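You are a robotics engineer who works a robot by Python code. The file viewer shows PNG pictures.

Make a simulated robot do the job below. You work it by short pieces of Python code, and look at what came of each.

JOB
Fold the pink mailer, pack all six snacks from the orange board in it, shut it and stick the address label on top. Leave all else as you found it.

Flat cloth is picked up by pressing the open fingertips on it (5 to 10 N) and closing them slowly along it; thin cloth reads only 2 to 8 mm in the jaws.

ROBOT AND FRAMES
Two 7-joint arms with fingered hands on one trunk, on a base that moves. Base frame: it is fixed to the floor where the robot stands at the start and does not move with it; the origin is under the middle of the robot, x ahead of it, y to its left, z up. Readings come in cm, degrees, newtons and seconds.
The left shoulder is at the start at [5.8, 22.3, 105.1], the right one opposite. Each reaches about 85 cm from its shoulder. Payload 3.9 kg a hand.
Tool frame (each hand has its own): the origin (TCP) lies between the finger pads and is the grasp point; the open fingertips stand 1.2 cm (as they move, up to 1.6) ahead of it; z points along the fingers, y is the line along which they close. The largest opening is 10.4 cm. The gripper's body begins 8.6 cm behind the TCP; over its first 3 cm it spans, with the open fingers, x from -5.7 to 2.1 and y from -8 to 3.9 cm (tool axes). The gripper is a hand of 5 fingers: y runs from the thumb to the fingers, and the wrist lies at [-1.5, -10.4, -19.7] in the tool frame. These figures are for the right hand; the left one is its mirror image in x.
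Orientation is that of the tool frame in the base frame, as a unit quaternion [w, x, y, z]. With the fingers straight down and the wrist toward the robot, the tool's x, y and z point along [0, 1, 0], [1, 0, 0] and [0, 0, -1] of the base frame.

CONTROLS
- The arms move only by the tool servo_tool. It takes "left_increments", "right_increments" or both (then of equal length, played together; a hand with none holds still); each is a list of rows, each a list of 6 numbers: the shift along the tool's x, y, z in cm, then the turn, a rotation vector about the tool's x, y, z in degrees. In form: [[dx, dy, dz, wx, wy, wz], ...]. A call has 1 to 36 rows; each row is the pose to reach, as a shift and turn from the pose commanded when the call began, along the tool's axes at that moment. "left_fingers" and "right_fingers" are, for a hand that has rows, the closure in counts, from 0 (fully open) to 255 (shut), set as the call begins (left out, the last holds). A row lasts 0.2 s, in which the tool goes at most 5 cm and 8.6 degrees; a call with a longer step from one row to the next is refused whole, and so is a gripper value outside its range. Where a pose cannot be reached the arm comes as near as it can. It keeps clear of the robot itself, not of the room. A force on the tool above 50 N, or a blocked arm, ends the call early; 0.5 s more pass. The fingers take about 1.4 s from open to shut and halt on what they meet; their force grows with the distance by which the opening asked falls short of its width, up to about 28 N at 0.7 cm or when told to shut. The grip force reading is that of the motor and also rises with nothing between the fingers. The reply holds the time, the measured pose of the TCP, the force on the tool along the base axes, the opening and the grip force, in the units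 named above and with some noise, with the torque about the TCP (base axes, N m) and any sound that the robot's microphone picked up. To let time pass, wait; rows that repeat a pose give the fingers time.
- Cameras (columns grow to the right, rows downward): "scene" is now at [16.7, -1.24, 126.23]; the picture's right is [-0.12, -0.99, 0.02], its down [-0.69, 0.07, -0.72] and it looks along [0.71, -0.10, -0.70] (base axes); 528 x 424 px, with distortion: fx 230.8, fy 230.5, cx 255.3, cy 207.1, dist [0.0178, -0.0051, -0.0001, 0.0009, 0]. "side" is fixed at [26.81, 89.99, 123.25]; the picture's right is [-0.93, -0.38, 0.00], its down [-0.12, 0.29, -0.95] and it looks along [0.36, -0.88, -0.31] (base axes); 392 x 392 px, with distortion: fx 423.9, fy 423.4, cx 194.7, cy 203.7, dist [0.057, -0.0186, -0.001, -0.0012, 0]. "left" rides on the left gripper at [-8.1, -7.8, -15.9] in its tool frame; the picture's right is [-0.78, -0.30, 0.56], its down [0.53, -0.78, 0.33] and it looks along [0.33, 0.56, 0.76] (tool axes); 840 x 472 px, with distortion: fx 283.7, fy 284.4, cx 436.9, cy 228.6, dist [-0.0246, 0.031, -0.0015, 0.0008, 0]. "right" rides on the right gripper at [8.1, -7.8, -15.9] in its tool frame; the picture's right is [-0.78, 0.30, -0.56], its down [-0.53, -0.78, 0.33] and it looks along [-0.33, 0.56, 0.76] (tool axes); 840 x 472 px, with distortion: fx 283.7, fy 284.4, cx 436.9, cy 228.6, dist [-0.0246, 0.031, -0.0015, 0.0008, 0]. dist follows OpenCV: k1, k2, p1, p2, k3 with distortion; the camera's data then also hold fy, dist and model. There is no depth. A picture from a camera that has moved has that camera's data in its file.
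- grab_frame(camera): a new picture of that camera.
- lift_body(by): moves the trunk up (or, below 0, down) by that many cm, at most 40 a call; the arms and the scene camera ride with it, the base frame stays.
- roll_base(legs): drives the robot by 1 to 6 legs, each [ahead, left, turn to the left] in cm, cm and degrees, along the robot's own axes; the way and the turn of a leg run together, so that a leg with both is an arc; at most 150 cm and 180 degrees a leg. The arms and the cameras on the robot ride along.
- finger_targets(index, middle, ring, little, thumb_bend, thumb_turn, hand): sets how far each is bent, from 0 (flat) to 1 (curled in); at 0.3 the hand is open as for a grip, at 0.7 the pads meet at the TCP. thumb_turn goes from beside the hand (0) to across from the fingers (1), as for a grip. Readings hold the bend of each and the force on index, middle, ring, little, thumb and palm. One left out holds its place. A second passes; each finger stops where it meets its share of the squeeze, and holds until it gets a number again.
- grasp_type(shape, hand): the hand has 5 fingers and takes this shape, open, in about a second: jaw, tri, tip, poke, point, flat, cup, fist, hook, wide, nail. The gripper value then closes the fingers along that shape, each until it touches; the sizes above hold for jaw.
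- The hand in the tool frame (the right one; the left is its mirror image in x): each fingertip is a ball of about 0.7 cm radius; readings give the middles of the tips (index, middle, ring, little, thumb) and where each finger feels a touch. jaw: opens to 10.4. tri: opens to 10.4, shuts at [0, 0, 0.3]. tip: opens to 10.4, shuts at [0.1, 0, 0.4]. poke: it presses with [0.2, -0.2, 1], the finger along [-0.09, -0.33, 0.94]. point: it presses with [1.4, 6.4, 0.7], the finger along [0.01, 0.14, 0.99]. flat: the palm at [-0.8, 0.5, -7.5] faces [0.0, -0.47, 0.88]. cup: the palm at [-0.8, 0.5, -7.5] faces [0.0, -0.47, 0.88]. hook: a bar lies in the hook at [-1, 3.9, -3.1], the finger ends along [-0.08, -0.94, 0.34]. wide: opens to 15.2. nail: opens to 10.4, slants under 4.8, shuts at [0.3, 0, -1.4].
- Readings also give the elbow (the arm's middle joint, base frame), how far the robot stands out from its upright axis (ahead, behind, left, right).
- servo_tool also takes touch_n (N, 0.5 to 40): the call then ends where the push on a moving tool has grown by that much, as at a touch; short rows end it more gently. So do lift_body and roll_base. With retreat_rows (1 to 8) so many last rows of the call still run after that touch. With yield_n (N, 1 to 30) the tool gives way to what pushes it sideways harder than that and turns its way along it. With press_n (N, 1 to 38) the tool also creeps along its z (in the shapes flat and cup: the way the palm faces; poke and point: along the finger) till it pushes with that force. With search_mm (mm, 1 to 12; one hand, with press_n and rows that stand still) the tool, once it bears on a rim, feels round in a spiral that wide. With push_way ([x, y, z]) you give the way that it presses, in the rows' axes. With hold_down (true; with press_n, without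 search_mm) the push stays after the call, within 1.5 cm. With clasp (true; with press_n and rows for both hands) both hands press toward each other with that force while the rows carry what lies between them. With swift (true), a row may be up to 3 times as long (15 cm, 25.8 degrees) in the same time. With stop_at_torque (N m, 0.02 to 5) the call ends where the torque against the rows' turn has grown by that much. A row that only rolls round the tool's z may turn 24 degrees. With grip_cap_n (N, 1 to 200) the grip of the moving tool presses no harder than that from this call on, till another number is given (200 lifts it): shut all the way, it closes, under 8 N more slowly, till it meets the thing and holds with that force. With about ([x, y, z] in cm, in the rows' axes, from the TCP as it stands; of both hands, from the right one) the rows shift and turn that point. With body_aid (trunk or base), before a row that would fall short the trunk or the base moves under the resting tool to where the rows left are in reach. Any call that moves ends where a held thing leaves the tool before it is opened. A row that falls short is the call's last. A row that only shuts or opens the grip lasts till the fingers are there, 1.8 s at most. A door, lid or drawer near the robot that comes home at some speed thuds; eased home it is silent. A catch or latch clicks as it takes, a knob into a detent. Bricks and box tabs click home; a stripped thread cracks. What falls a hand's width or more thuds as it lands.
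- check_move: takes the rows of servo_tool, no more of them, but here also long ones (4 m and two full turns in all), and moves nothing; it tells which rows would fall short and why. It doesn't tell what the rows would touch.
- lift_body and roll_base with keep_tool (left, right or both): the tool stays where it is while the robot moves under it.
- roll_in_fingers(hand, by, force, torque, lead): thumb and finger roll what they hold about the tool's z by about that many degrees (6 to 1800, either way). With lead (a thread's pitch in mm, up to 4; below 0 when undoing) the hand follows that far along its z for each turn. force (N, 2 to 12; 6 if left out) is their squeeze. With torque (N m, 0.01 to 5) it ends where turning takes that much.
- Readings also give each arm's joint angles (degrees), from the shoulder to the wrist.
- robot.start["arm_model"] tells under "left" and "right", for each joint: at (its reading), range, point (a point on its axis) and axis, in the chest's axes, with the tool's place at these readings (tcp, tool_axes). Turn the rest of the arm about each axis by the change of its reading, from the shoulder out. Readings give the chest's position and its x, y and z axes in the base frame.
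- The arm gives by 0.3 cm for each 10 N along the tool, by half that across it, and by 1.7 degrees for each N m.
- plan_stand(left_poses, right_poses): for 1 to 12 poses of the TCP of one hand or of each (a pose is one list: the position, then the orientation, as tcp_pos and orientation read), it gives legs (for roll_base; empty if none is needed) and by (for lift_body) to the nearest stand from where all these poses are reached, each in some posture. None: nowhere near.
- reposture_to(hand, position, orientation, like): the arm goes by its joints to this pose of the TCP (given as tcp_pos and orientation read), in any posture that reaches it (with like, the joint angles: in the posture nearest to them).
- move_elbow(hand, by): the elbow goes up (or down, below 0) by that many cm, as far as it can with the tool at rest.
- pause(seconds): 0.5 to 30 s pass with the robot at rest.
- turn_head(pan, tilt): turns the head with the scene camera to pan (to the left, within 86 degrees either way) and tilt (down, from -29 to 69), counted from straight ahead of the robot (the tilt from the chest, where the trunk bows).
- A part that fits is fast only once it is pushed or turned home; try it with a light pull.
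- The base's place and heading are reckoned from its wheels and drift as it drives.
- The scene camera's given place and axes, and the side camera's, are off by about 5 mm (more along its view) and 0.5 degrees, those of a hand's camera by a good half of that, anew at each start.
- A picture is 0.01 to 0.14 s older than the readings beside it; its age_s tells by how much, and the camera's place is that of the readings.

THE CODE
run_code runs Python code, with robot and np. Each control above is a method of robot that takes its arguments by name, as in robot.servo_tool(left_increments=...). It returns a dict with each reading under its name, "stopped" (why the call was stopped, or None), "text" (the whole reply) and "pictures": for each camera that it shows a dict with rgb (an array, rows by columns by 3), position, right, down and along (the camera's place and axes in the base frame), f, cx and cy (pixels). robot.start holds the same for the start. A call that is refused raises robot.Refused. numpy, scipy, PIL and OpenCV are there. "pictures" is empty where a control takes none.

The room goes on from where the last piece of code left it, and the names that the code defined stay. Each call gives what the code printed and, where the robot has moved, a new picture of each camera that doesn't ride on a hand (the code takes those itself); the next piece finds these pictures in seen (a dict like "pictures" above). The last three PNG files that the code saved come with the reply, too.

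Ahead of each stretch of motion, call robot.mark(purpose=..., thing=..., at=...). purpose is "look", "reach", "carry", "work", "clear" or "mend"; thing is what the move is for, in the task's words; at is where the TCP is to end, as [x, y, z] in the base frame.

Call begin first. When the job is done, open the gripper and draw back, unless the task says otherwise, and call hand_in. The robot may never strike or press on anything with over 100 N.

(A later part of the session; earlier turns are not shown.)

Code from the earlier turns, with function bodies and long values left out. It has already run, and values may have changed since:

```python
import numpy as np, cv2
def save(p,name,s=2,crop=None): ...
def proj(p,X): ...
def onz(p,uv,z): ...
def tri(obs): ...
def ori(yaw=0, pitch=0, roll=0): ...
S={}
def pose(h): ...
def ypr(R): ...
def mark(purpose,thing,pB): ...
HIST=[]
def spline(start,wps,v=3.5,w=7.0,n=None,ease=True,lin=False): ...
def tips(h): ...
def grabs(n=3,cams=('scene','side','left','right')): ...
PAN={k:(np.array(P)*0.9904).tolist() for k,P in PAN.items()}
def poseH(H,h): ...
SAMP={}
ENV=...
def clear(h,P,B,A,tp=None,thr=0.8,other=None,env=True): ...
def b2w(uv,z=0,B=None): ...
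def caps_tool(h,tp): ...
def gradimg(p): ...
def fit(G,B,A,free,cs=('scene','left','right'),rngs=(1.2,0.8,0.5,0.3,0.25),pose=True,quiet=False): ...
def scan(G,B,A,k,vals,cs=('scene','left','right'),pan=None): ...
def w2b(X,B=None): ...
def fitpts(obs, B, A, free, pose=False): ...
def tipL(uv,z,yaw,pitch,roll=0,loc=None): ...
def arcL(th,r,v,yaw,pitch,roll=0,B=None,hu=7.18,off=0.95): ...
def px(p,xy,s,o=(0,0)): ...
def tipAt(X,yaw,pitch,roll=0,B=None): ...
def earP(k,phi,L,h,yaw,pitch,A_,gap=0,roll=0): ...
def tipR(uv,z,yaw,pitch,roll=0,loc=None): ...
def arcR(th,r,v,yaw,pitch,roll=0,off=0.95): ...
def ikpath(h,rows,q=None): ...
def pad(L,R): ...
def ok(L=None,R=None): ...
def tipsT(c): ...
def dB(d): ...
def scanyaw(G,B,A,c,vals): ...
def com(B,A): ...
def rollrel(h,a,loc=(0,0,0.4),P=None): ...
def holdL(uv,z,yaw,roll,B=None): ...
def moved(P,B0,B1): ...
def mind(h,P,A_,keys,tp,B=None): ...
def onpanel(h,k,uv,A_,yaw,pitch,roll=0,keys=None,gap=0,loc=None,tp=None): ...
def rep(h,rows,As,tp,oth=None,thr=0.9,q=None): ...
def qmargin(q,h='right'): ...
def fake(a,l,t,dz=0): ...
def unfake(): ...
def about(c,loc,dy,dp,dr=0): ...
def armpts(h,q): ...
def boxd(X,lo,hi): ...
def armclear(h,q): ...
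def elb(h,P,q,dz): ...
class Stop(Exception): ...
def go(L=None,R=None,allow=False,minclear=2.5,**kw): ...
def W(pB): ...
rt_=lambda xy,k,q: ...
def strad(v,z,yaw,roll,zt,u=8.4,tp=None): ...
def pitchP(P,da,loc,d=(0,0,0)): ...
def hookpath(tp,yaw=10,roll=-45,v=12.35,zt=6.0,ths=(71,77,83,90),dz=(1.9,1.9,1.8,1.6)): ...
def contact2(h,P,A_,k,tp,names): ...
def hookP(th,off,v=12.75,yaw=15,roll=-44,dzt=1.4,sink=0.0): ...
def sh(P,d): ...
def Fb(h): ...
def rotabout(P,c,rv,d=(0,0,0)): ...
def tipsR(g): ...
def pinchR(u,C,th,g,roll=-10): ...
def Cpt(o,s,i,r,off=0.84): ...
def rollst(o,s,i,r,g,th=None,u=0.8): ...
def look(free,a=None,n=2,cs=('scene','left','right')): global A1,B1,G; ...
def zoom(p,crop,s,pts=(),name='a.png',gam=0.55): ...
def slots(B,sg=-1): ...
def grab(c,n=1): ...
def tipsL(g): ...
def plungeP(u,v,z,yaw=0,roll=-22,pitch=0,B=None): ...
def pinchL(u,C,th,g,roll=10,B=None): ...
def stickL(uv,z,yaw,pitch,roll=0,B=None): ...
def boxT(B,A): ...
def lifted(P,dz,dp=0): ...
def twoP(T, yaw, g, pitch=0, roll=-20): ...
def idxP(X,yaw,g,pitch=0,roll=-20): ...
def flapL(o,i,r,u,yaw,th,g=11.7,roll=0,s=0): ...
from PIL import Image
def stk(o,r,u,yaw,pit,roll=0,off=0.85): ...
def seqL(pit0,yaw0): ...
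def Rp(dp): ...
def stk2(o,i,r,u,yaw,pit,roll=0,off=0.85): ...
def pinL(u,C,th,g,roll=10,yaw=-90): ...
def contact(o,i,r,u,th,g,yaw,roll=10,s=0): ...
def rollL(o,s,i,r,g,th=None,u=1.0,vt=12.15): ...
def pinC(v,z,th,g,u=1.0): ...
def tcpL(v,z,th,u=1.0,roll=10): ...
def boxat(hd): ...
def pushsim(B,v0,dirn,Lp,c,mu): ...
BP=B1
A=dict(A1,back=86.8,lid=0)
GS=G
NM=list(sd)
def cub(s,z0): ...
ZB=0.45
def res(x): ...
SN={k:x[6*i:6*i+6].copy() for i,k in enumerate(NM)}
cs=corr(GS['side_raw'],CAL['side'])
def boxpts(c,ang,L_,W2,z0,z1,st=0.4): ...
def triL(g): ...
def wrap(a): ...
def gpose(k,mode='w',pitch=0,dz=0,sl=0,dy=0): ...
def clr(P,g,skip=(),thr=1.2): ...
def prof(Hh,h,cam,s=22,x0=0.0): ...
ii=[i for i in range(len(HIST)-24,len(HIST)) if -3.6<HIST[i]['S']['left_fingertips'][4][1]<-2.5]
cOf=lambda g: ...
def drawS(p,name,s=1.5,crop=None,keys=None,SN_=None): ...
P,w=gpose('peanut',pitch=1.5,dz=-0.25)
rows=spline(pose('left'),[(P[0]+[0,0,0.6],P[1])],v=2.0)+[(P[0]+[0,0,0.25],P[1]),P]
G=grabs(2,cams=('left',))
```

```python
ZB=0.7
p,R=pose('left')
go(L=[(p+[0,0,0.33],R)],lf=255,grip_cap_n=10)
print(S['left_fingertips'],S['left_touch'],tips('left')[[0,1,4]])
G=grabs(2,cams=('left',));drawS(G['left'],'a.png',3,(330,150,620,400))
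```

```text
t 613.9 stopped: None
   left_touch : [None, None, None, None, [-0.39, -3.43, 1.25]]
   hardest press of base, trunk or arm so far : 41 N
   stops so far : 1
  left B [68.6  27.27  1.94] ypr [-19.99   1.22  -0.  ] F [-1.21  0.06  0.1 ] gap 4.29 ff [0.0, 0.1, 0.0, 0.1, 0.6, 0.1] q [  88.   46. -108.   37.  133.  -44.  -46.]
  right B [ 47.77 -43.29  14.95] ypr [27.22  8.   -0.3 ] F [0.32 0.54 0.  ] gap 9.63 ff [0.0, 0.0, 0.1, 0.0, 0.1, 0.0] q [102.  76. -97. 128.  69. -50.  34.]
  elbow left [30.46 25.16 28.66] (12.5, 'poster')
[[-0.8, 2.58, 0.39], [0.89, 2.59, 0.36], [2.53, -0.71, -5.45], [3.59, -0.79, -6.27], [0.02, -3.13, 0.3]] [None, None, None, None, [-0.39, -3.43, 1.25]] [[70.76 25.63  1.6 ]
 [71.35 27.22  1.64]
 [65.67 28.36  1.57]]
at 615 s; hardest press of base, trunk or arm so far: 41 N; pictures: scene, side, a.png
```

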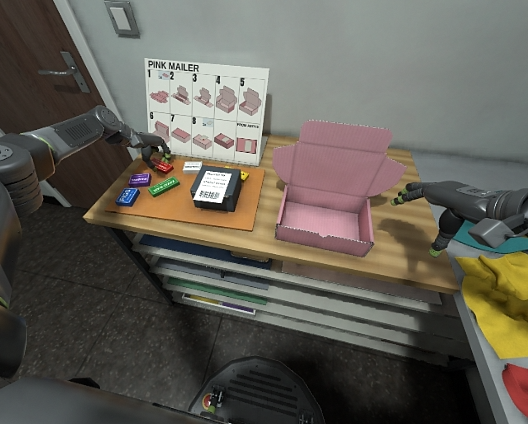

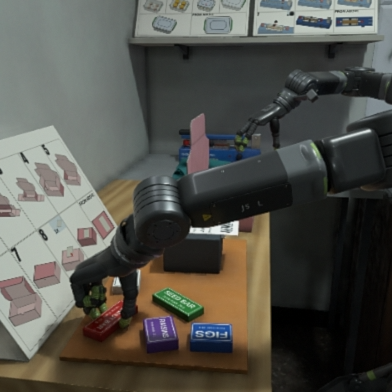

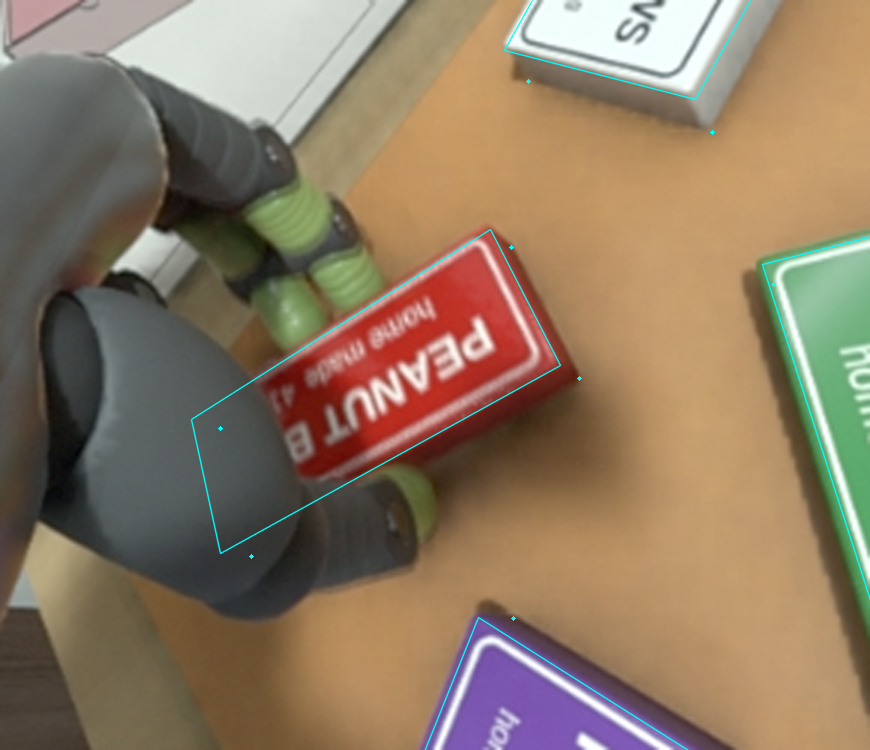

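```python
go(L=[pose('left')],lf=255,grip_cap_n=10)
print(S['left_fingertips'],S['left_touch'])
def heldoff():
    t=np.array(S['left_fingertips']);return np.array([0,((t[0,1]+t[1,1])/2-0.7+t[4,1]+0.8)/2,0])
def carry(k,uv,zs,yawb=0,zc=11.0):
    p,R=pose('left');y0,p0,r0=ypr(R);h=p[2]-ZB;off=heldoff();Re=ori(BP[2]+yawb,p0,0)
    pe=b2w(uv,zs+h+0.05)-Re@off
    mid=np.array([0.35*p[0]+0.65*pe[0]-0.5,-6.0,zc+1.5]);f=0.7
    w=[(p+[0,0,2.5],R)]
    if p[1]>12: w+=[(np.array([p[0]+0.22*(pe[0]-p[0]),p[1]-(p[1]-9)*0.45,zc-0.5]),ori(y0+0.3*(BP[2]+yawb-y0),p0,0))]
    else: w+=[(p+[-0.3,0,zc-p[2]-0.5],R)]
    w+=[(mid,ori(y0+f*(BP[2]+yawb-y0),p0,0)),(np.array([pe[0],pe[1]+3.0,zc-0.3]),Re),(np.array([pe[0],pe[1],pe[2]+3.0]),Re),(pe+[0,0,0.7],Re)]
    rows=spline((p,R),w,v=4.0)+[(pe+[0,0,0.2],Re),(pe,Re)]
    return rows,off,h
def heldclear(k,rows,off,h,skip=()):
    X=boxpts((0,0),0,SN[k][3],SN[k][4],0,SN[k][5],0.8) if HM=='w' else boxpts((0,0),90,SN[k][3],SN[k][4],0,SN[k][5],0.8)
    X=np.c_[X[:,0],X[:,1]+off[1],h-X[:,2]];T=boxT(BP,A);D={n:SAMP[n]@T[n][:3,:3].T+T[n][:3,3] for n in PAN if n!='base'};D.update({n:v for n,v in ENV.items() if n not in('table',k)+tuple(skip)})
    from scipy.spatial import cKDTree
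    tr={n:cKDTree(v) for n,v in D.items()};out=[]
    for P in rows:
        Y=X@P[1].T+P[0];d=min((round(t.query(Y)[0].min(),1),n) for n,t in tr.items());c=clear('left',P,BP,A,thr=1.5);c={a:b for a,b in c.items() if a.split(':')[0] not in ('table','base',k)}
        out.append((P[0].round(1).tolist(),d,c))
    for o in out:
        if o[1][0]<2.0 or o[2]: print(o)
HM='w'
rows,off,h=carry('peanut',(-0.3,-3.9),0.2);print(len(rows),off,h);heldclear('peanut',rows,off,h);print(ok(rows),min(armclear('left',x[0]) for x in ikpath('left',rows)))
```

```text
t 617.6 stopped: None
   left_mean force : [-0.63, 0.53, 1.28]
   left_touch : [[-0.85, 1.44, 0.41], [0.9, 1.47, 0.43], None, None, [-0.13, -2.22, 0.37]]
   right_mean force : [-0.48, 0.11, 0.51]
   hardest press of base, trunk or arm so far : 41 N
   stops so far : 1
  left B [68.61 27.3   1.94] ypr [-19.99   1.38   0.01] F [-1.3  -0.33  1.4 ] gap 2.97 ff [4.1, 5.2, 0.0, 0.0, 10.5, 0.1] q [  88.   46. -108.   37.  133.  -44.  -46.]
  right B [ 47.78 -43.28  14.95] ypr [27.22  8.   -0.3 ] F [-0.6   0.54 -0.1 ] gap 9.63 ff [0.0, 0.1, 0.1, 0.0, 0.1, 0.1] q [102.  76. -97. 128.  69. -50.  34.]
  elbow left [30.46 25.16 28.66] (12.5, 'poster')
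[[-0.88, 1.98, 0.43], [0.89, 1.99, 0.39], [2.48, -0.5, -6.63], [3.69, -0.45, -7.09], [0.01, -2.61, 0.19]] [[-0.85, 1.44, 0.41], [0.9, 1.47, 0.43], None, None, [-0.13, -2.22, 0.37]]
22 [ 0.   -0.26  0.  ] 1.2399999999999836
([58.4, -9.8, 12.5], (np.float64(3.5), 'dustL'), {'dustL:index1': 0.34, 'dustL:index2': 0.49})
([57.5, -13.5, 12.3], (np.float64(4.0), 'dustL'), {'dustL:middle1': 0.29, 'dustL:middle2': 0.44, 'dustL:index1': 1.07, 'dustL:index2': 1.22})
([56.7, -17.2, 12.2], (np.float64(4.1), 'stripL'), {'dustL:middle1': 1.22, 'lid:middle1': 1.37, 'dustL:middle2': 1.37})
([54.9, -31.4, 4.1], (np.float64(2.1), 'innerR'), {'front:thumb1': 1.47})
([54.9, -31.4, 2.2], (np.float64(2.1), 'innerR'), {'front:thumb1': 1.04})
([54.9, -31.4, 1.7], (np.float64(2.1), 'innerR'), {'front:thumb1': 1.05})
([54.9, -31.4, 1.5], (np.float64(2.1), 'innerR'), {'front:thumb1': 1.05})
True (12.3, 'poster')
at 620 s; hardest press of base, trunk or arm so far: 41 N; pictures: scene, side
```

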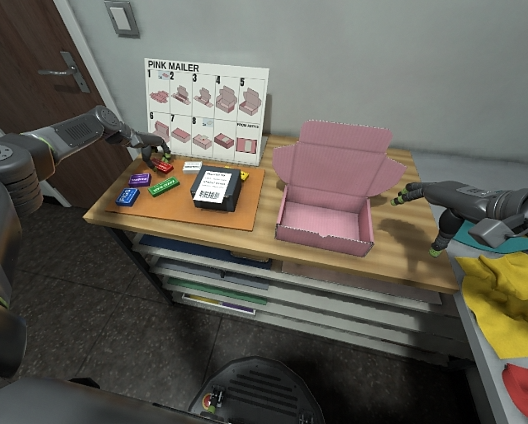

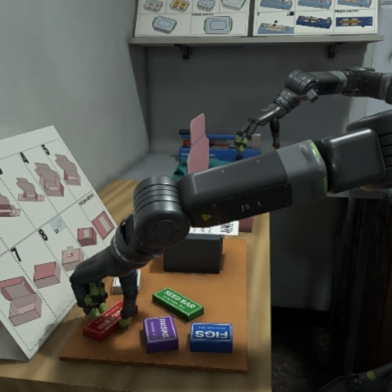

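```python
def carry(k,uv,zs,yawb=0,zc=11.0):
    p,R=pose('left');y0,p0,r0=ypr(R);h=p[2]-ZB;off=heldoff();Re=ori(BP[2]+yawb,p0,0)
    pe=b2w(uv,zs+h+0.05)-Re@off
    mid=np.array([pe[0]+0.15*(p[0]-pe[0])*0.5,-6.0,zc+1.5]);f=0.7
    w=[(p+[0,0,2.5],R)]
    if p[1]>12: w+=[(np.array([p[0]+0.3*(pe[0]-p[0]),p[1]-(p[1]-9)*0.45,zc-0.5]),ori(y0+0.3*(BP[2]+yawb-y0),p0,0))]
    else: w+=[(p+[0,0,zc-p[2]-0.5],R),(np.array([p[0]-7,p[1]-1.5,zc+2]),ori(y0+0.4*(BP[2]+yawb-y0),p0,0))]
    w+=[(mid,ori(y0+f*(BP[2]+yawb-y0),p0,0)),(np.array([pe[0],pe[1]+3.0,zc-0.3]),Re),(np.array([pe[0],pe[1],pe[2]+2.5]),Re),(pe+[0,0,0.7],Re)]
    rows=spline((p,R),w,v=4.0)+[(pe+[0,0,0.2],Re),(pe,Re)]
    return rows,off,h
rows,off,h=carry('peanut',(-0.3,-3.9),0.2);heldclear('peanut',rows,off,h)
mark('carry','peanut bar',rows[-1][0])
go(L=rows);ENV.pop('peanut')
look(['back','front'],cs=('scene','right'));save(G['left'],'a.png',1.5);save(G['right'],'b.png',1.5)
```

```text
([54.9, -31.4, 4.1], (np.float64(2.1), 'innerR'), {'front:thumb1': 1.48})
([54.9, -31.4, 2.2], (np.float64(2.1), 'innerR'), {'front:thumb1': 1.04})
([54.9, -31.4, 1.7], (np.float64(2.1), 'innerR'), {'front:thumb1': 1.05})
([54.9, -31.4, 1.5], (np.float64(2.1), 'innerR'), {'front:thumb1': 1.05})
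t 626.2 stopped: None
   left_touch : [[-0.86, 1.54, 0.36], [0.91, 1.64, 0.38], None, None, [-0.02, -2.01, 0.29]]
   hardest press of base, trunk or arm so far : 41 N
   stops so far : 1
  left B [ 55.02 -31.44   1.38] ypr [-1.33  1.54 -0.07] F [0.57 0.28 0.  ] gap 2.78 ff [4.2, 5.6, 0.0, 0.0, 9.5, 0.0] q [  87.   -2. -103.   81.   46.  -75.   93.]
  right B [ 47.79 -43.29  14.98] ypr [27.23  7.95 -0.2 ] F [ 0.03  0.61 -0.6 ] gap 9.63 ff [0.0, 0.0, 0.1, 0.0, 0.1, 0.0] q [102.  76. -97. 128.  69. -50.  34.]
  elbow left [38.9  -0.32 27.87] (15.0, 'disp')
fit [ 55.17 -27.51  -1.8 ] {'back': 87.0, 'front': 91.5} [('scene', 149, 149, 0.98), ('right', 94, 94, 0.99)] med 0.13
L [[1.97, -4.78, 1.04], [-2.64, -3.94, 1.12]] [4.2, 5.6, 0.0, 0.0, 9.5, 0.0] [0.57 0.3  0.  ]
R [[-2.04, -12.59, 15.48], [-1.26, -14.1, 15.39], [-11.94, -18.84, 14.01]] [0.0, 0.0, 0.1, 0.0, 0.1, 0.0] [ 0.02  0.61 -0.6 ] [[0.64, 5.9, 0.32], [-1.06, 5.84, 0.4], [-2.73, 5.88, -0.03], [-4.31, 5.75, -1.89], [-0.02, -5.88, 0.16]]
at 631 s; hardest press of base, trunk or arm so far: 41 N; pictures: scene, side, a.png, b.png
```

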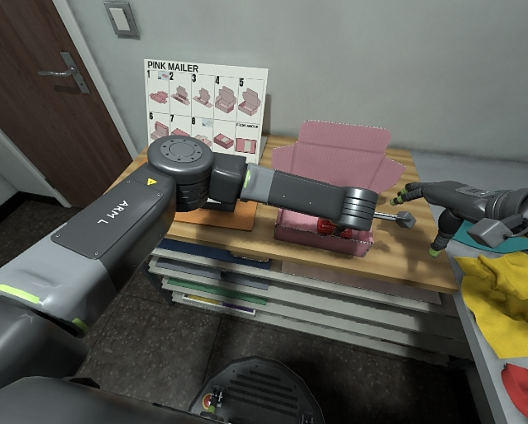

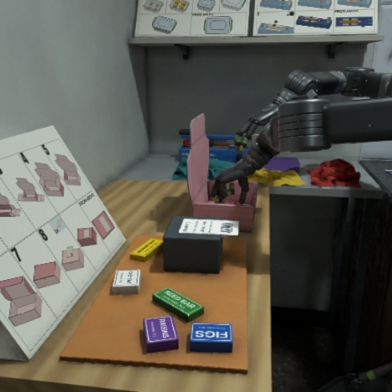

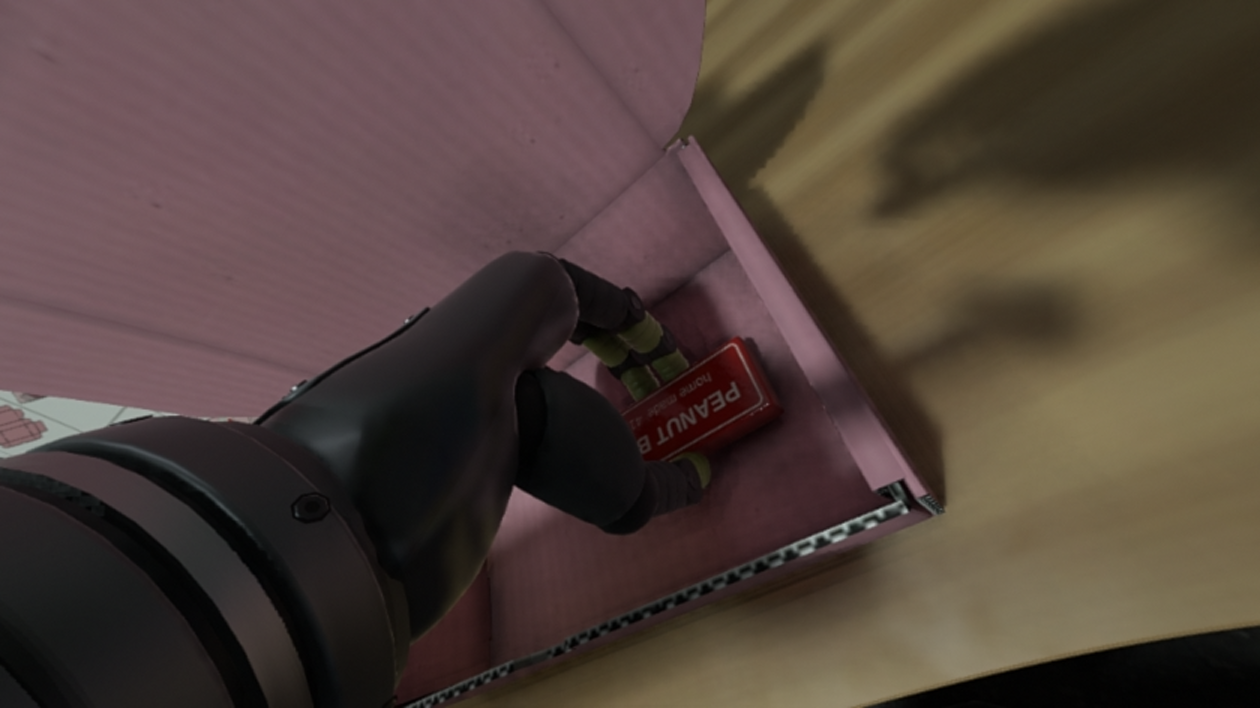

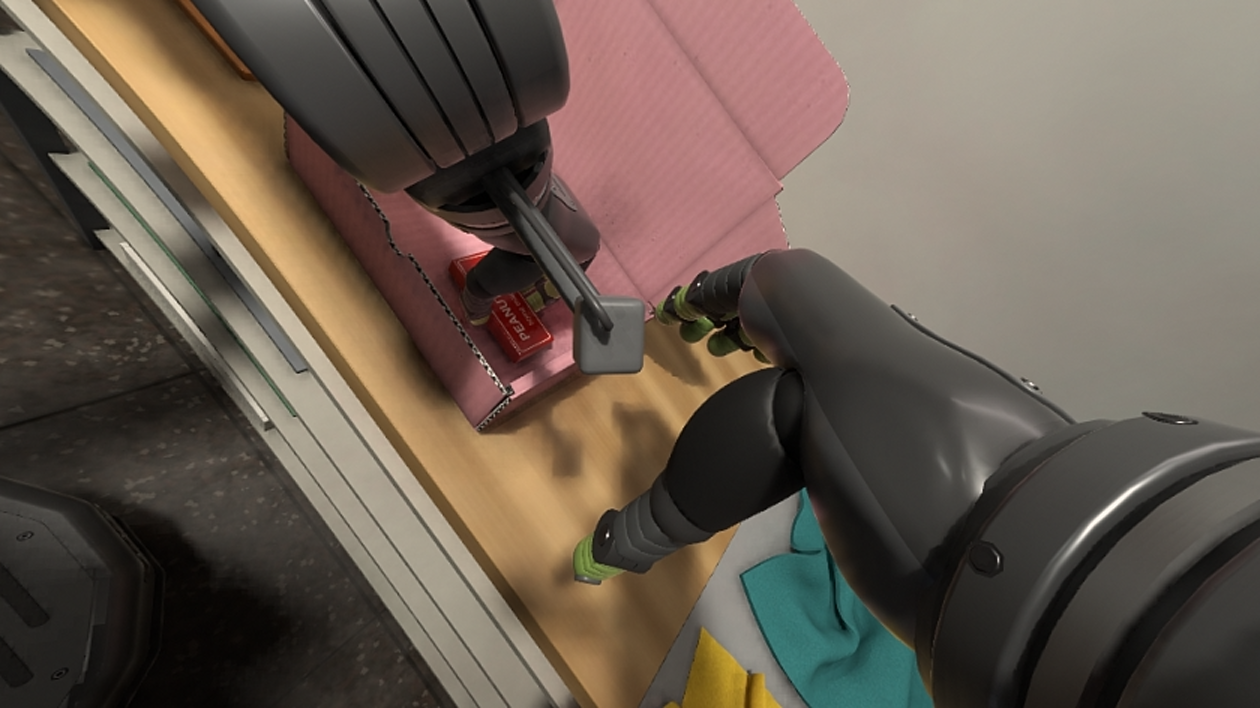

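```python
print(onz(HIST[-4]['left'],[px(None,(1000,152),2.2,(260,60))[1]],ZB), [ (i,HIST[i]['S']['time']) for i in range(-5,0)])
def fetch(k,P,hover=None,zc=11.0):
    p,R=pose('left');y0,p0,r0=ypr(R);y1,p1,_=ypr(P[1])
    w=[(p+[0,0,2.5],R),(np.array([p[0],p[1]+(2.5 if p[1]<-27 else 0.5),max(zc-1,p[2]+4.5)]),R),(np.array([p[0]+0.2,-7.0,zc+1.2]),ori(y0+0.25*(y1-y0),p0,0))]
    if P[0][1]>12: w+=[(np.array([P[0][0]+0.3*(p[0]-P[0][0]),P[0][1]-(P[0][1]-9)*0.45,zc-0.5]),ori(y0+0.75*(y1-y0),p1,0))]
    else: w+=[(np.array([P[0][0]-7,P[0][1]-1.5,zc+1.5]),ori(y0+0.7*(y1-y0),p1,0)),(np.array([P[0][0],P[0][1],zc-1]),P[1])]
    if hover: w+=[(P[0]+[0,0,hover],P[1])];tail=[]
    else: w+=[(P[0]+[0,0,3.0],P[1]),(P[0]+[0,0,0.6],P[1])];tail=[(P[0]+[0,0,0.15],P[1]),P]
    return [(p,R)]+spline((p,R),w,v=4.0)+tail
P,w=gpose('sesame',pitch=0.3,dz=-0.03,sl=0.8,dy=0.3)
rows=fetch('sesame',P,hover=4.0);print(len(rows))
for x in rows:
    c=clr(x,6.1,['base'],1.3)
    if c: print(x[0].round(1),c)
rowsR=spline(pose('right'),[(np.array([45,-49.5,15.]),ori(22,8,0))])
mark('reach','sesame bar',P[0])
go(L=rows,R=rowsR,lf=cOf(6.2))
G=grabs(3);drawS(G['left'],'a.png',2.2,(260,60,840,472));print(S['left_fingertips'])
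```

```text
[[64.34  9.11  0.7 ]] [(-5, 576.5), (-4, 599.7), (-3, 609.7), (-2, 613.9), (-1, 626.2)]
16
[ 55.  -31.4   1.4] {'front:thumb1': 1.15}
[ 55.  -31.4   3.3] {'front:thumb1': 1.23}
[70.4  1.6  6. ] {'disp:thumb2': 1.12}
t 635.2 stopped: None
   hardest press of base, trunk or arm so far : 41 N
   stops so far : 1
  left B [70.09  1.72  5.94] ypr [-12.45   0.24   0.08] F [ 0.37  0.74 -0.2 ] gap 4.66 ff [0.0, 0.1, 0.0, 0.0, 0.0, 0.0] q [ 86.  36. -89.  69.  70. -51.  27.]
  right B [ 45.07 -49.54  14.92] ypr [22.11  8.26  0.06] F [ 0.03 -0.31 -0.5 ] gap 9.63 ff [0.1, 0.1, 0.1, 0.0, 0.0, 0.0] q [102.  88. -97. 131.  73. -50.  28.]
  elbow left [33.94 20.23 28.56] (11.1, 'poster')
  elbow right [  9.65 -74.86  32.18] (7.4, 'shelf')
[[-0.87, 3.11, 0.42], [0.98, 2.94, 0.45], [2.44, -0.72, -5.5], [3.72, -0.81, -6.22], [0.01, -3.08, 0.36]]
at 641 s; hardest press of base, trunk or arm so far: 41 N; pictures: scene, side, a.png
```

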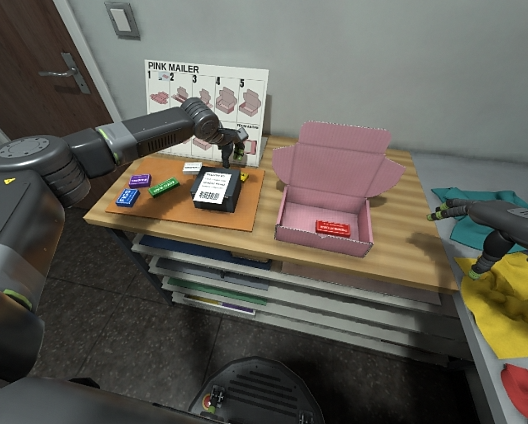

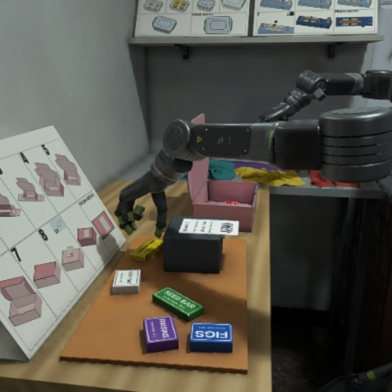

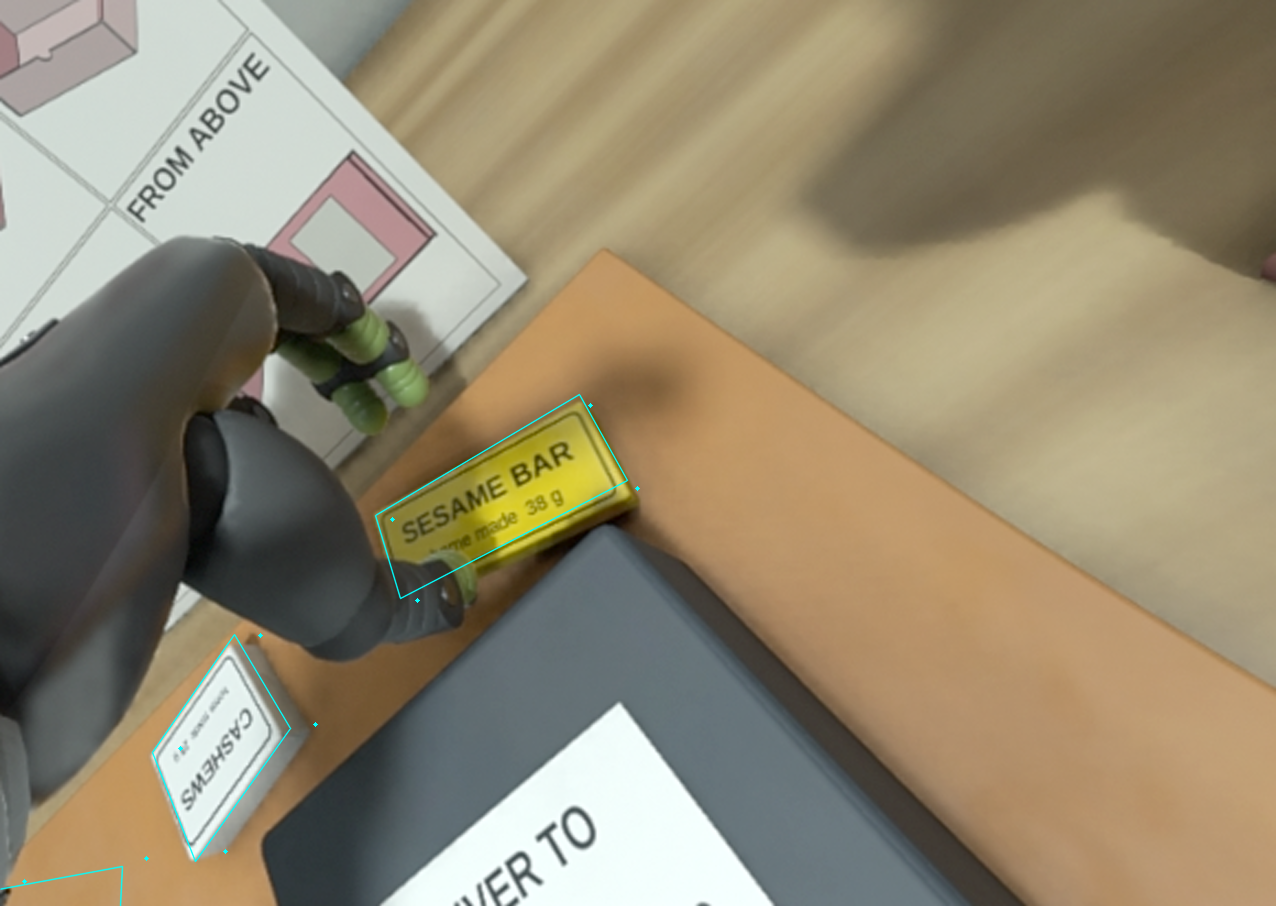

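```python
o=(260,60);Lc=G['left'];GL1=G
X=onz(Lc,[px(None,a,2.2,o)[1] for a in ((578,401),(629,488),(378,520))],ZB+1.12);print(X,cub(SN['sesame'],ZB)[0])
print(onz(Lc,[px(None,a,2.2,o)[1] for a in ((607,524),(262,840))],7.9),onz(Lc,[px(None,a,2.2,o)[1] for a in ((620,701),)],8.05))
print(tri([px(Lc,(620,701),2.2,o),px(GS['left'],(682,369),1.5)]),tri([px(Lc,(620,701),2.2,o),px(cs,(668,93),5,(50,200))]))
print(onz(Lc,[px(None,a,2.2,o)[1] for a in ((232,641),(292,730),(193,860),(152,755))],ZB+1.5),cub(SN['cashews'],ZB)[0])
```

```text
[[70.45 -3.69  1.82]
 [67.15 -3.01  1.82]
 [72.3   4.94  1.82]] [[69.31  5.65  1.88]
 [72.55  4.93  1.88]
 [70.58 -3.86  1.88]
 [67.34 -3.13  1.88]]
[[64.96 -2.58  7.9 ]
 [64.38  9.08  7.9 ]] [[62.22 -0.61  8.05]]
(array([62.25, -0.55,  7.84]), [0.2, 0.1]) (array([62.26, -0.58,  7.95]), [0.9, 0.1])
[[72.54 13.23  2.2 ]
 [68.08 11.85  2.2 ]
 [66.8  18.12  2.2 ]
 [71.14 19.14  2.2 ]] [[66.75 18.07  2.16]
 [71.25 19.15  2.16]
 [72.73 13.04  2.16]
 [68.22 11.96  2.16]]
at 641 s; hardest press of base, trunk or arm so far: 41 N; pictures: none, as the robot has not moved
```

```python
SN['sesame'][:2]=[69.75,0.97];SN['cashews'][:2]=[69.64,15.58]
P,w=gpose('sesame',pitch=0.3,dz=-0.05,sl=1.1,dy=0.3)
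rows=spline(pose('left'),[(P[0]+[0,0,2.0],P[1]),(P[0]+[0,0,0.5],P[1])],v=1.6)+[(P[0]+[0,0,0.15],P[1]),P]
go(L=rows)
if max(S['left_finger forces'])<3:
    go(L=[pose('left')],lf=255,grip_cap_n=10)
print(S['left_fingertips'],tips('left')[[0,1,4]])
G=grabs(2,cams=('left',));drawS(G['left'],'a.png',3,(330,150,620,400))
```

```text
t 645.1 stopped: None
   left_touch : [None, None, None, None, [0.05, -2.4, 0.33]]
   hardest press of base, trunk or arm so far : 41 N
   stops so far : 1
  left B [70.5   1.97  2.19] ypr [-12.45   0.32   0.16] F [-0.69  0.56  0.  ] gap 4.69 ff [0.0, 0.0, 0.1, 0.1, 0.4, 0.0] q [ 83.  35. -91.  67.  69. -46.  27.]
  right B [ 45.09 -49.57  14.92] ypr [22.11  8.26  0.06] F [-0.28 -0.35  0.5 ] gap 9.63 ff [0.0, 0.1, 0.1, 0.1, 0.0, 0.1] q [102.  88. -97. 131.  73. -50.  27.]
  elbow left [34.34 19.91 26.96] (7.8, 'disp')
t 646.9 stopped: None
   left_mean force : [-0.16, 0.25, 0.57]
   left_touch : [[-0.87, 1.37, 0.52], None, None, None, [0.02, -2.22, 0.32]]
   right_mean force : [0.16, -0.12, 0.03]
   hardest press of base, trunk or arm so far : 41 N
   stops so far : 1
  left B [70.53  1.95  2.21] ypr [-12.45   0.32   0.16] F [-0.27  1.08 -0.5 ] gap 3.16 ff [1.4, 0.1, 0.0, 0.0, 1.1, 0.1] q [ 83.  35. -91.  67.  69. -46.  27.]
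  right B [ 45.1  -49.57  14.9 ] ypr [22.11  8.16  0.01] F [ 0.55  0.19 -0.7 ] gap 9.63 ff [0.1, 0.0, 0.0, 0.0, 0.0, 0.1] q [102.  88. -97. 131.  73. -50.  27.]
  elbow left [34.34 19.91 26.96] (7.8, 'disp')
[[-0.91, 1.85, 0.59], [0.95, 2.2, 0.4], [2.44, -0.72, -5.5], [3.72, -0.81, -6.22], [-0.04, -2.92, 0.3]] [[72.14  0.66  1.63]
 [72.88  2.4   1.83]
 [67.67  2.54  1.89]]
at 648 s; hardest press of base, trunk or arm so far: 41 N; pictures: scene, side, a.png
```

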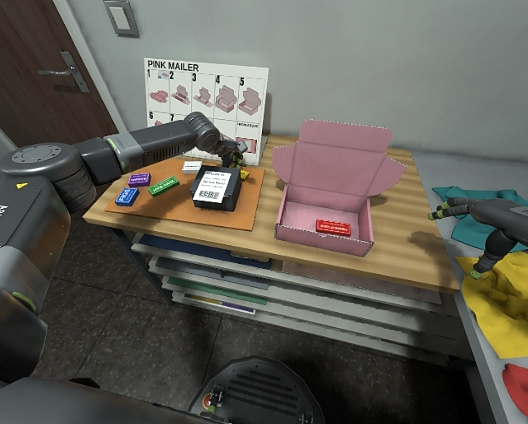

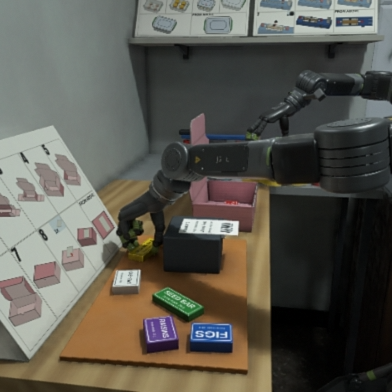

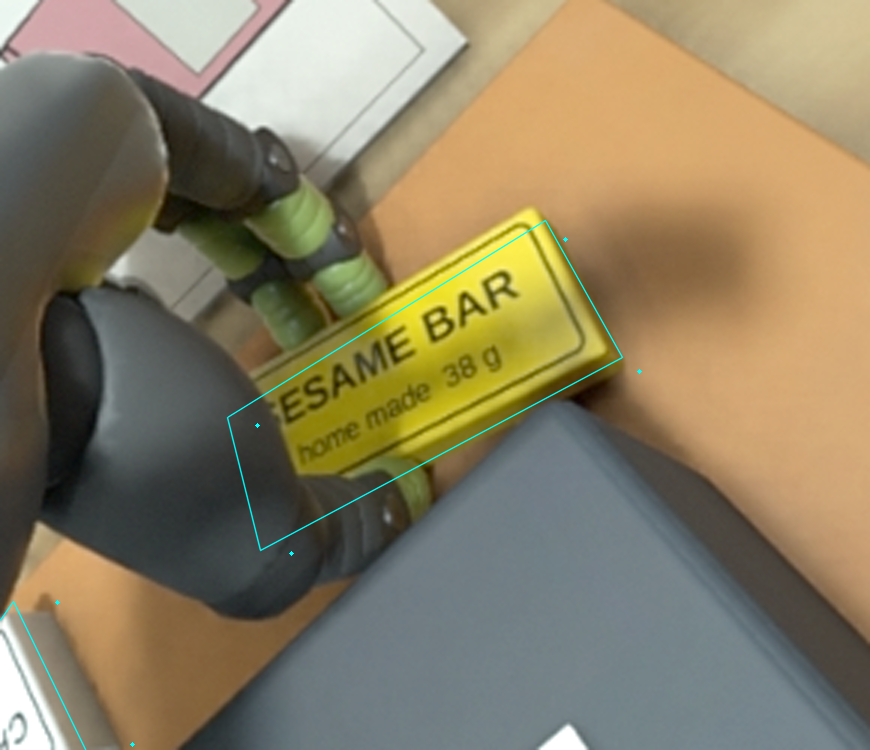

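```python
p,R=pose('left')
go(L=[(p-[0,0,0.22],R)],lf=255,grip_cap_n=10)
print(S['left_fingertips'],tips('left')[[0,1,4]])
```

```text
t 650.8 stopped: None
   left_touch : [[-0.88, 1.55, 0.43], [0.87, 1.56, 0.4], None, None, [0.17, -2.14, 0.27]]
   hardest press of base, trunk or arm so far : 41 N
   stops so far : 1
  left B [70.66  1.85  2.07] ypr [-12.45   0.49   0.16] F [-0.33  0.38  3.1 ] gap 3.03 ff [4.8, 5.1, 0.1, 0.0, 10.3, 0.0] q [ 83.  35. -91.  67.  69. -46.  27.]
  right B [ 45.08 -49.57  14.92] ypr [22.11  8.26  0.06] F [-0.53 -1.01  0.9 ] gap 9.63 ff [0.1, 0.1, 0.0, 0.0, 0.0, 0.1] q [102.  88. -97. 131.  73. -50.  27.]
  elbow left [34.11 19.95 26.89] (7.7, 'disp')
[[-0.91, 1.98, 0.37], [0.87, 2.06, 0.38], [2.57, -0.44, -6.5], [3.7, -0.58, -7.04], [0.08, -2.58, 0.29]] [[72.4   0.53  1.71]
 [72.86  2.26  1.71]
 [68.16  2.48  1.76]]
at 651 s; hardest press of base, trunk or arm so far: 41 N; pictures: scene, side
```

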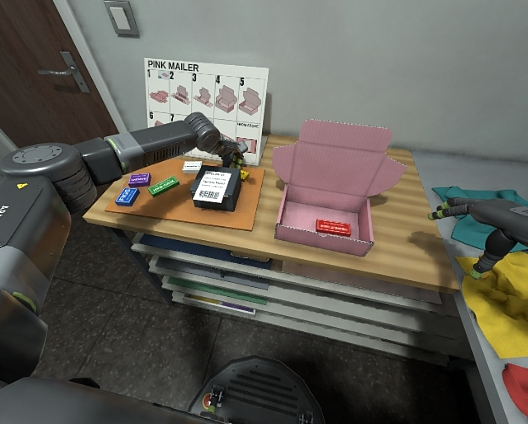

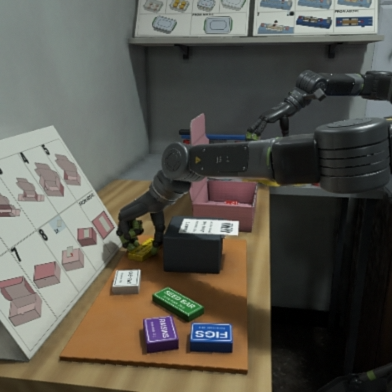

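```python
B1,A1=fit(GL1,BP,A,['back','front'],cs=('scene',));BP=np.array([55.1,-27.52,-1.5])
im=GL1['scene']['rgb'].astype(int);m=(im[...,0]-im[...,1]>75)&(im[...,2]<90);m[:205]=0;m[245:]=0;m[:,:300]=0;m[:,360:]=0
ys,xs=np.nonzero(m);X=w2b(onz(GL1['scene'],np.c_[xs,ys],1.1),B1);print(cv2.minAreaRect(X[:,:2].astype(np.float32)))
rows,off,h=carry('sesame',(-0.3,-2.9),1.33);heldclear('sesame',rows,off,h);print(len(rows))
mark('carry','sesame bar',rows[-1][0])
go(L=rows);ENV.pop('sesame')
G=grabs(2,cams=('left','right'));zoom(G['left'],(280,60,680,440),2.5,name='a.png',gam=0.7)
```

```text
fit [ 55.14 -27.66  -1.49] {'back': 86.6, 'front': 94.2} [('scene', 359, 361, 0.98)] med 0.17
((-0.46916866302490234, -3.6124825477600098), (3.9228382110595703, 8.936992645263672), 4.217280387878418)
([70.7, 1.8, 3.9], (np.float64(2.9), 'disp'), {'disp:thumb1': 0.35, 'disp:thumb2': 0.9})
([55.0, -30.4, 3.5], (np.float64(3.1), 'innerR'), {'front:thumb1': 1.37})
([55.0, -30.4, 3.0], (np.float64(3.1), 'innerR'), {'front:thumb1': 1.25})
([55.0, -30.4, 2.8], (np.float64(3.1), 'innerR'), {'front:thumb1': 1.22})
18
t 656.3 stopped: None
   left_touch : [[-0.84, 1.52, 0.42], [0.97, 1.47, 0.3], None, None, [-0.12, -2.11, 0.3]]
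   hardest press of base, trunk or arm so far : 41 N
   stops so far : 1
  left B [ 54.64 -30.36   2.79] ypr [-2.15  0.32 -0.03] F [ 0.86 -0.29  1.7 ] gap 3.01 ff [4.5, 5.0, 0.0, 0.0, 9.3, 0.0] q [ 85.   1. -97.  84.  45. -79.  89.]
  right B [ 45.06 -49.59  14.92] ypr [22.11  8.26  0.06] F [-0.31 -0.03 -0.2 ] gap 9.63 ff [0.0, 0.1, 0.0, 0.0, 0.1, 0.1] q [102.  88. -97. 131.  73. -50.  28.]
  elbow left [38.98  1.41 27.42] (14.1, 'disp')
at 659 s; hardest press of base, trunk or arm so far: 41 N; pictures: scene, side, a.png
```

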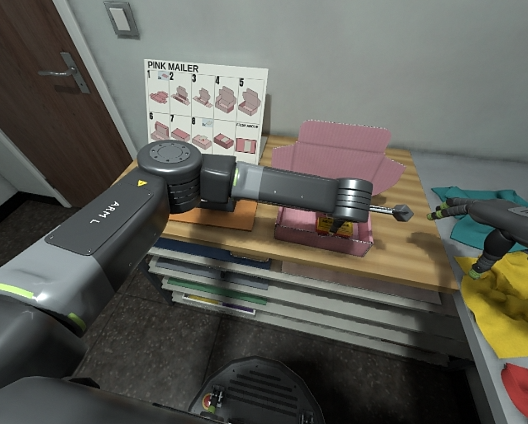

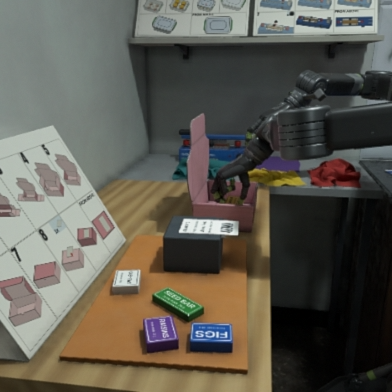

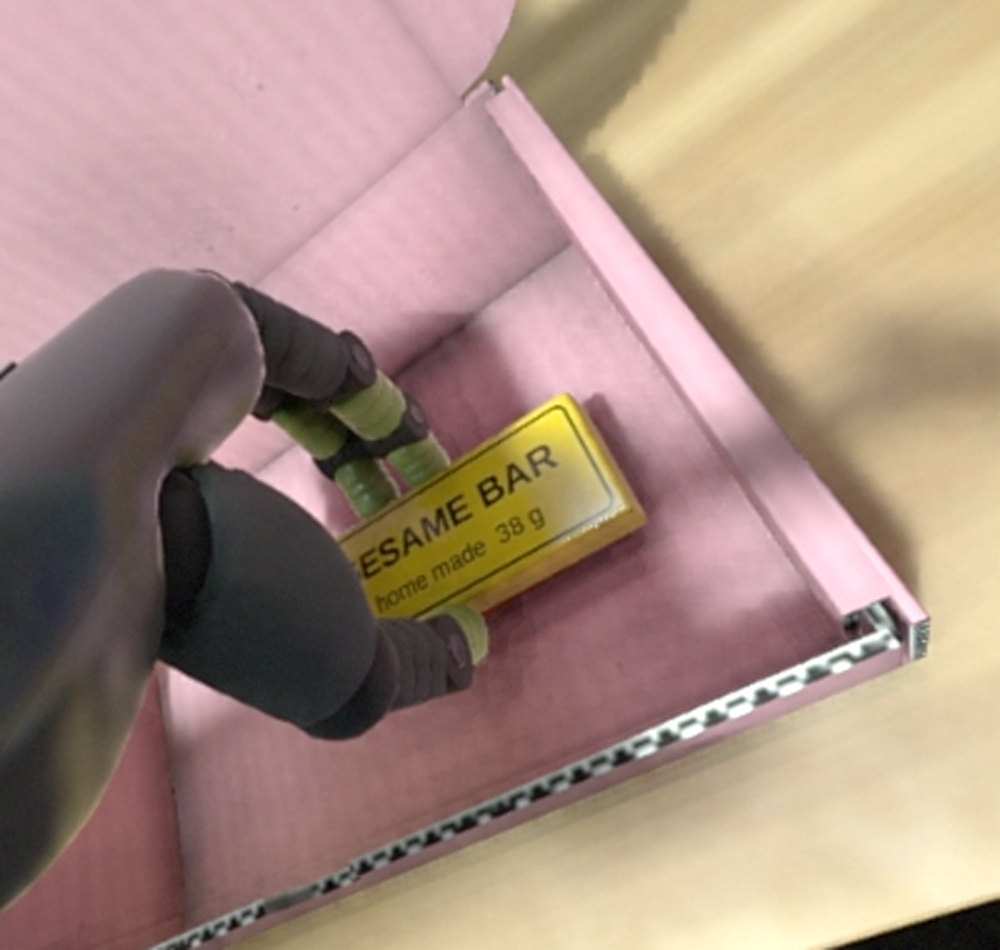

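```python
Hh=[h_ for h_ in HIST if h_['S']['time']==609.7][0]
X=onz(Hh['left'],[px(None,a,2.2,o)[1] for a in ((712,391),(890,346),(1190,904),(858,860))],ZB+1.12);r_=cv2.minAreaRect(X[:,:2].astype(np.float32));print(r_,SN['seed'])
SN['seed'][:2]=r_[0]
X=onz(Hh['left'],[px(None,a,2.2,o)[1] for a in ((506,646),(700,762),(408,888))],ZB+1.55);print(X,cub(SN['raisins'],ZB)[0])
for k in ('seed','cashews','raisins','figs'): ENV[k]=boxpts(SN[k][:2],SN[k][2],SN[k][3],SN[k][4],ZB,ZB+SN[k][5])
P,w=gpose('seed',pitch=1.0,dz=-0.17)
rows=fetch('seed',P);print(len(rows))
for x in rows:
    c=clr(x,6.6,['base','seed'],1.3)
    if c: print(x[0].round(1),c)
print([np.round(x[0]) for x in ikpath('left',rows)][-1])
mark('reach','seed bar',P[0])
go(L=rows,lf=cOf(6.6))
print(tips('left')[[0,1,4]])
G=grabs(2,cams=('left',));drawS(G['left'],'a.png',2.2,(260,60,840,472),keys=('seed','cashews','raisins','figs'))
```

```text
((59.115135192871094, 21.250324249267578), (3.5304007530212402, 8.938848495483398), 53.338661193847656) [ 59.16  21.21 143.48   8.94   3.51   1.15]
[[63.08 27.85  2.25]
 [58.91 26.17  2.25]
 [61.01 33.37  2.25]] [[56.85 31.93  2.28]
 [61.03 33.5   2.28]
 [63.12 27.97  2.28]
 [58.94 26.39  2.28]]
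20
[ 54.6 -30.4   2.8] {'front:thumb1': 0.67, 'front:thumb2': 1.22}
[ 84.  56. -96.  89.  46. -78.  96.]
t 665.0 stopped: None
   left_touch : [None, None, None, None, [-0.31, -3.74, 1.24]]
   hardest press of base, trunk or arm so far : 41 N
   stops so far : 1
  left B [58.69 21.43  1.97] ypr [54.01  0.65 -0.33] F [-0.72  0.47  4.5 ] gap 5.09 ff [0.1, 0.0, 0.0, 0.0, 4.6, 0.1] q [ 84.  57. -96.  91.  46. -78.  98.]
  right B [ 44.89 -49.41  15.04] ypr [22.11  8.26  0.06] F [ 0.53  0.09 -0.4 ] gap 9.63 ff [0.0, 0.0, 0.0, 0.0, 0.1, 0.0] q [102.  88. -97. 131.  73. -50.  27.]
  elbow left [25.97 28.84 28.74] (8.1, 'disp')
[[61.39 23.56  1.61]
 [59.88 24.64  1.53]
 [56.71 18.81  1.64]]
at 666 s; hardest press of base, trunk or arm so far: 41 N; pictures: scene, side, a.png
```

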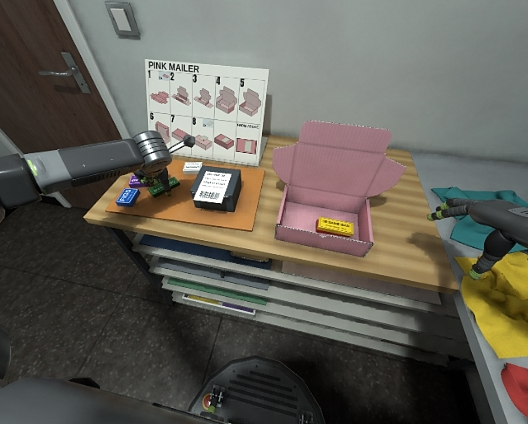

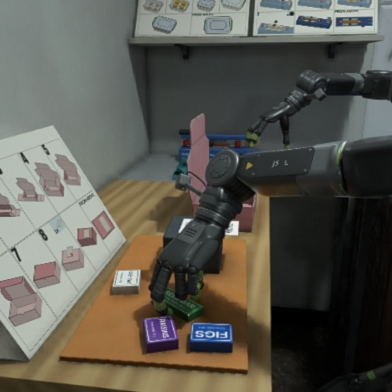

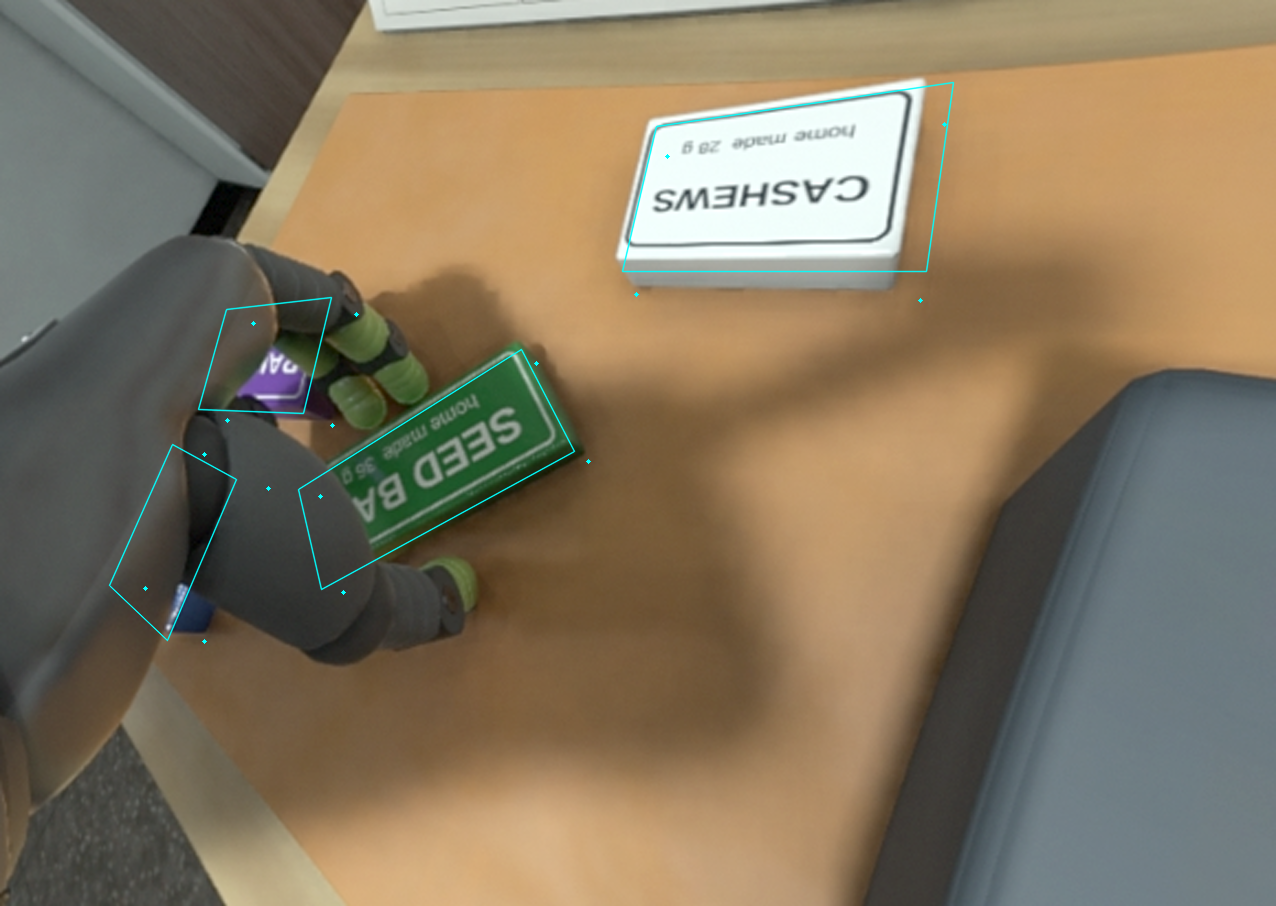

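```python
p,R=pose('left')
go(L=[(p+[0,0,0.2],R)]*5,lf=255,grip_cap_n=10)
print(S['left_fingertips'],tips('left')[[0,1,4]])
G=grabs(2,cams=('left','scene'));drawS(G['left'],'a.png',3,(330,150,620,400),keys=('seed',))
im=G['scene']['rgb'].astype(int);m=(im[...,0]-im[...,2]>90)&(im[...,1]-im[...,2]>80);m[:205]=0;m[240:]=0;m[:,:300]=0;m[:,362:]=0
ys,xs=np.nonzero(m);X=w2b(onz(G['scene'],np.c_[xs,ys],2.2),B1);print(cv2.minAreaRect(X[:,:2].astype(np.float32)));save(G['scene'],'b.png',8,(270,170,390,260))
```

```text
t 670.0 stopped: None
   left_mean force : [-0.96, -1.29, 2.72]
   left_touch : [[-0.87, 1.36, 0.36], [0.91, 1.35, 0.34], None, None, [-0.01, -2.54, 0.64]]
   right_mean force : [0.11, -0.2, -0.18]
   hardest press of base, trunk or arm so far : 41 N
   stops so far : 1
  left B [58.77 21.34  1.96] ypr [54.01  0.41 -0.27] F [-1.17 -1.59  1.9 ] gap 2.87 ff [4.2, 3.4, 0.1, 0.0, 10.4, 0.0] q [ 84.  57. -96.  91.  47. -78.  97.]
  right B [ 44.92 -49.44  15.01] ypr [22.11  8.26  0.06] F [ 0.15 -0.24  0.  ] gap 9.63 ff [0.0, 0.0, 0.1, 0.0, 0.1, 0.0] q [102.  88. -97. 131.  73. -50.  27.]
  elbow left [25.78 28.86 28.91] (8.2, 'disp')
[[-0.88, 1.83, 0.34], [0.75, 1.94, 0.45], [2.57, -0.7, -5.78], [3.59, -0.82, -6.4], [-0.05, -2.81, 0.33]] [[60.56 22.31  1.64]
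 [59.31 23.35  1.52]
 [57.16 19.04  1.61]]
((-0.4023066759109497, -3.8772377967834473), (8.894906997680664, 4.012125492095947), 88.81271362304688)
at 672 s; hardest press of base, trunk or arm so far: 41 N; pictures: scene, side, a.png, b.png
```

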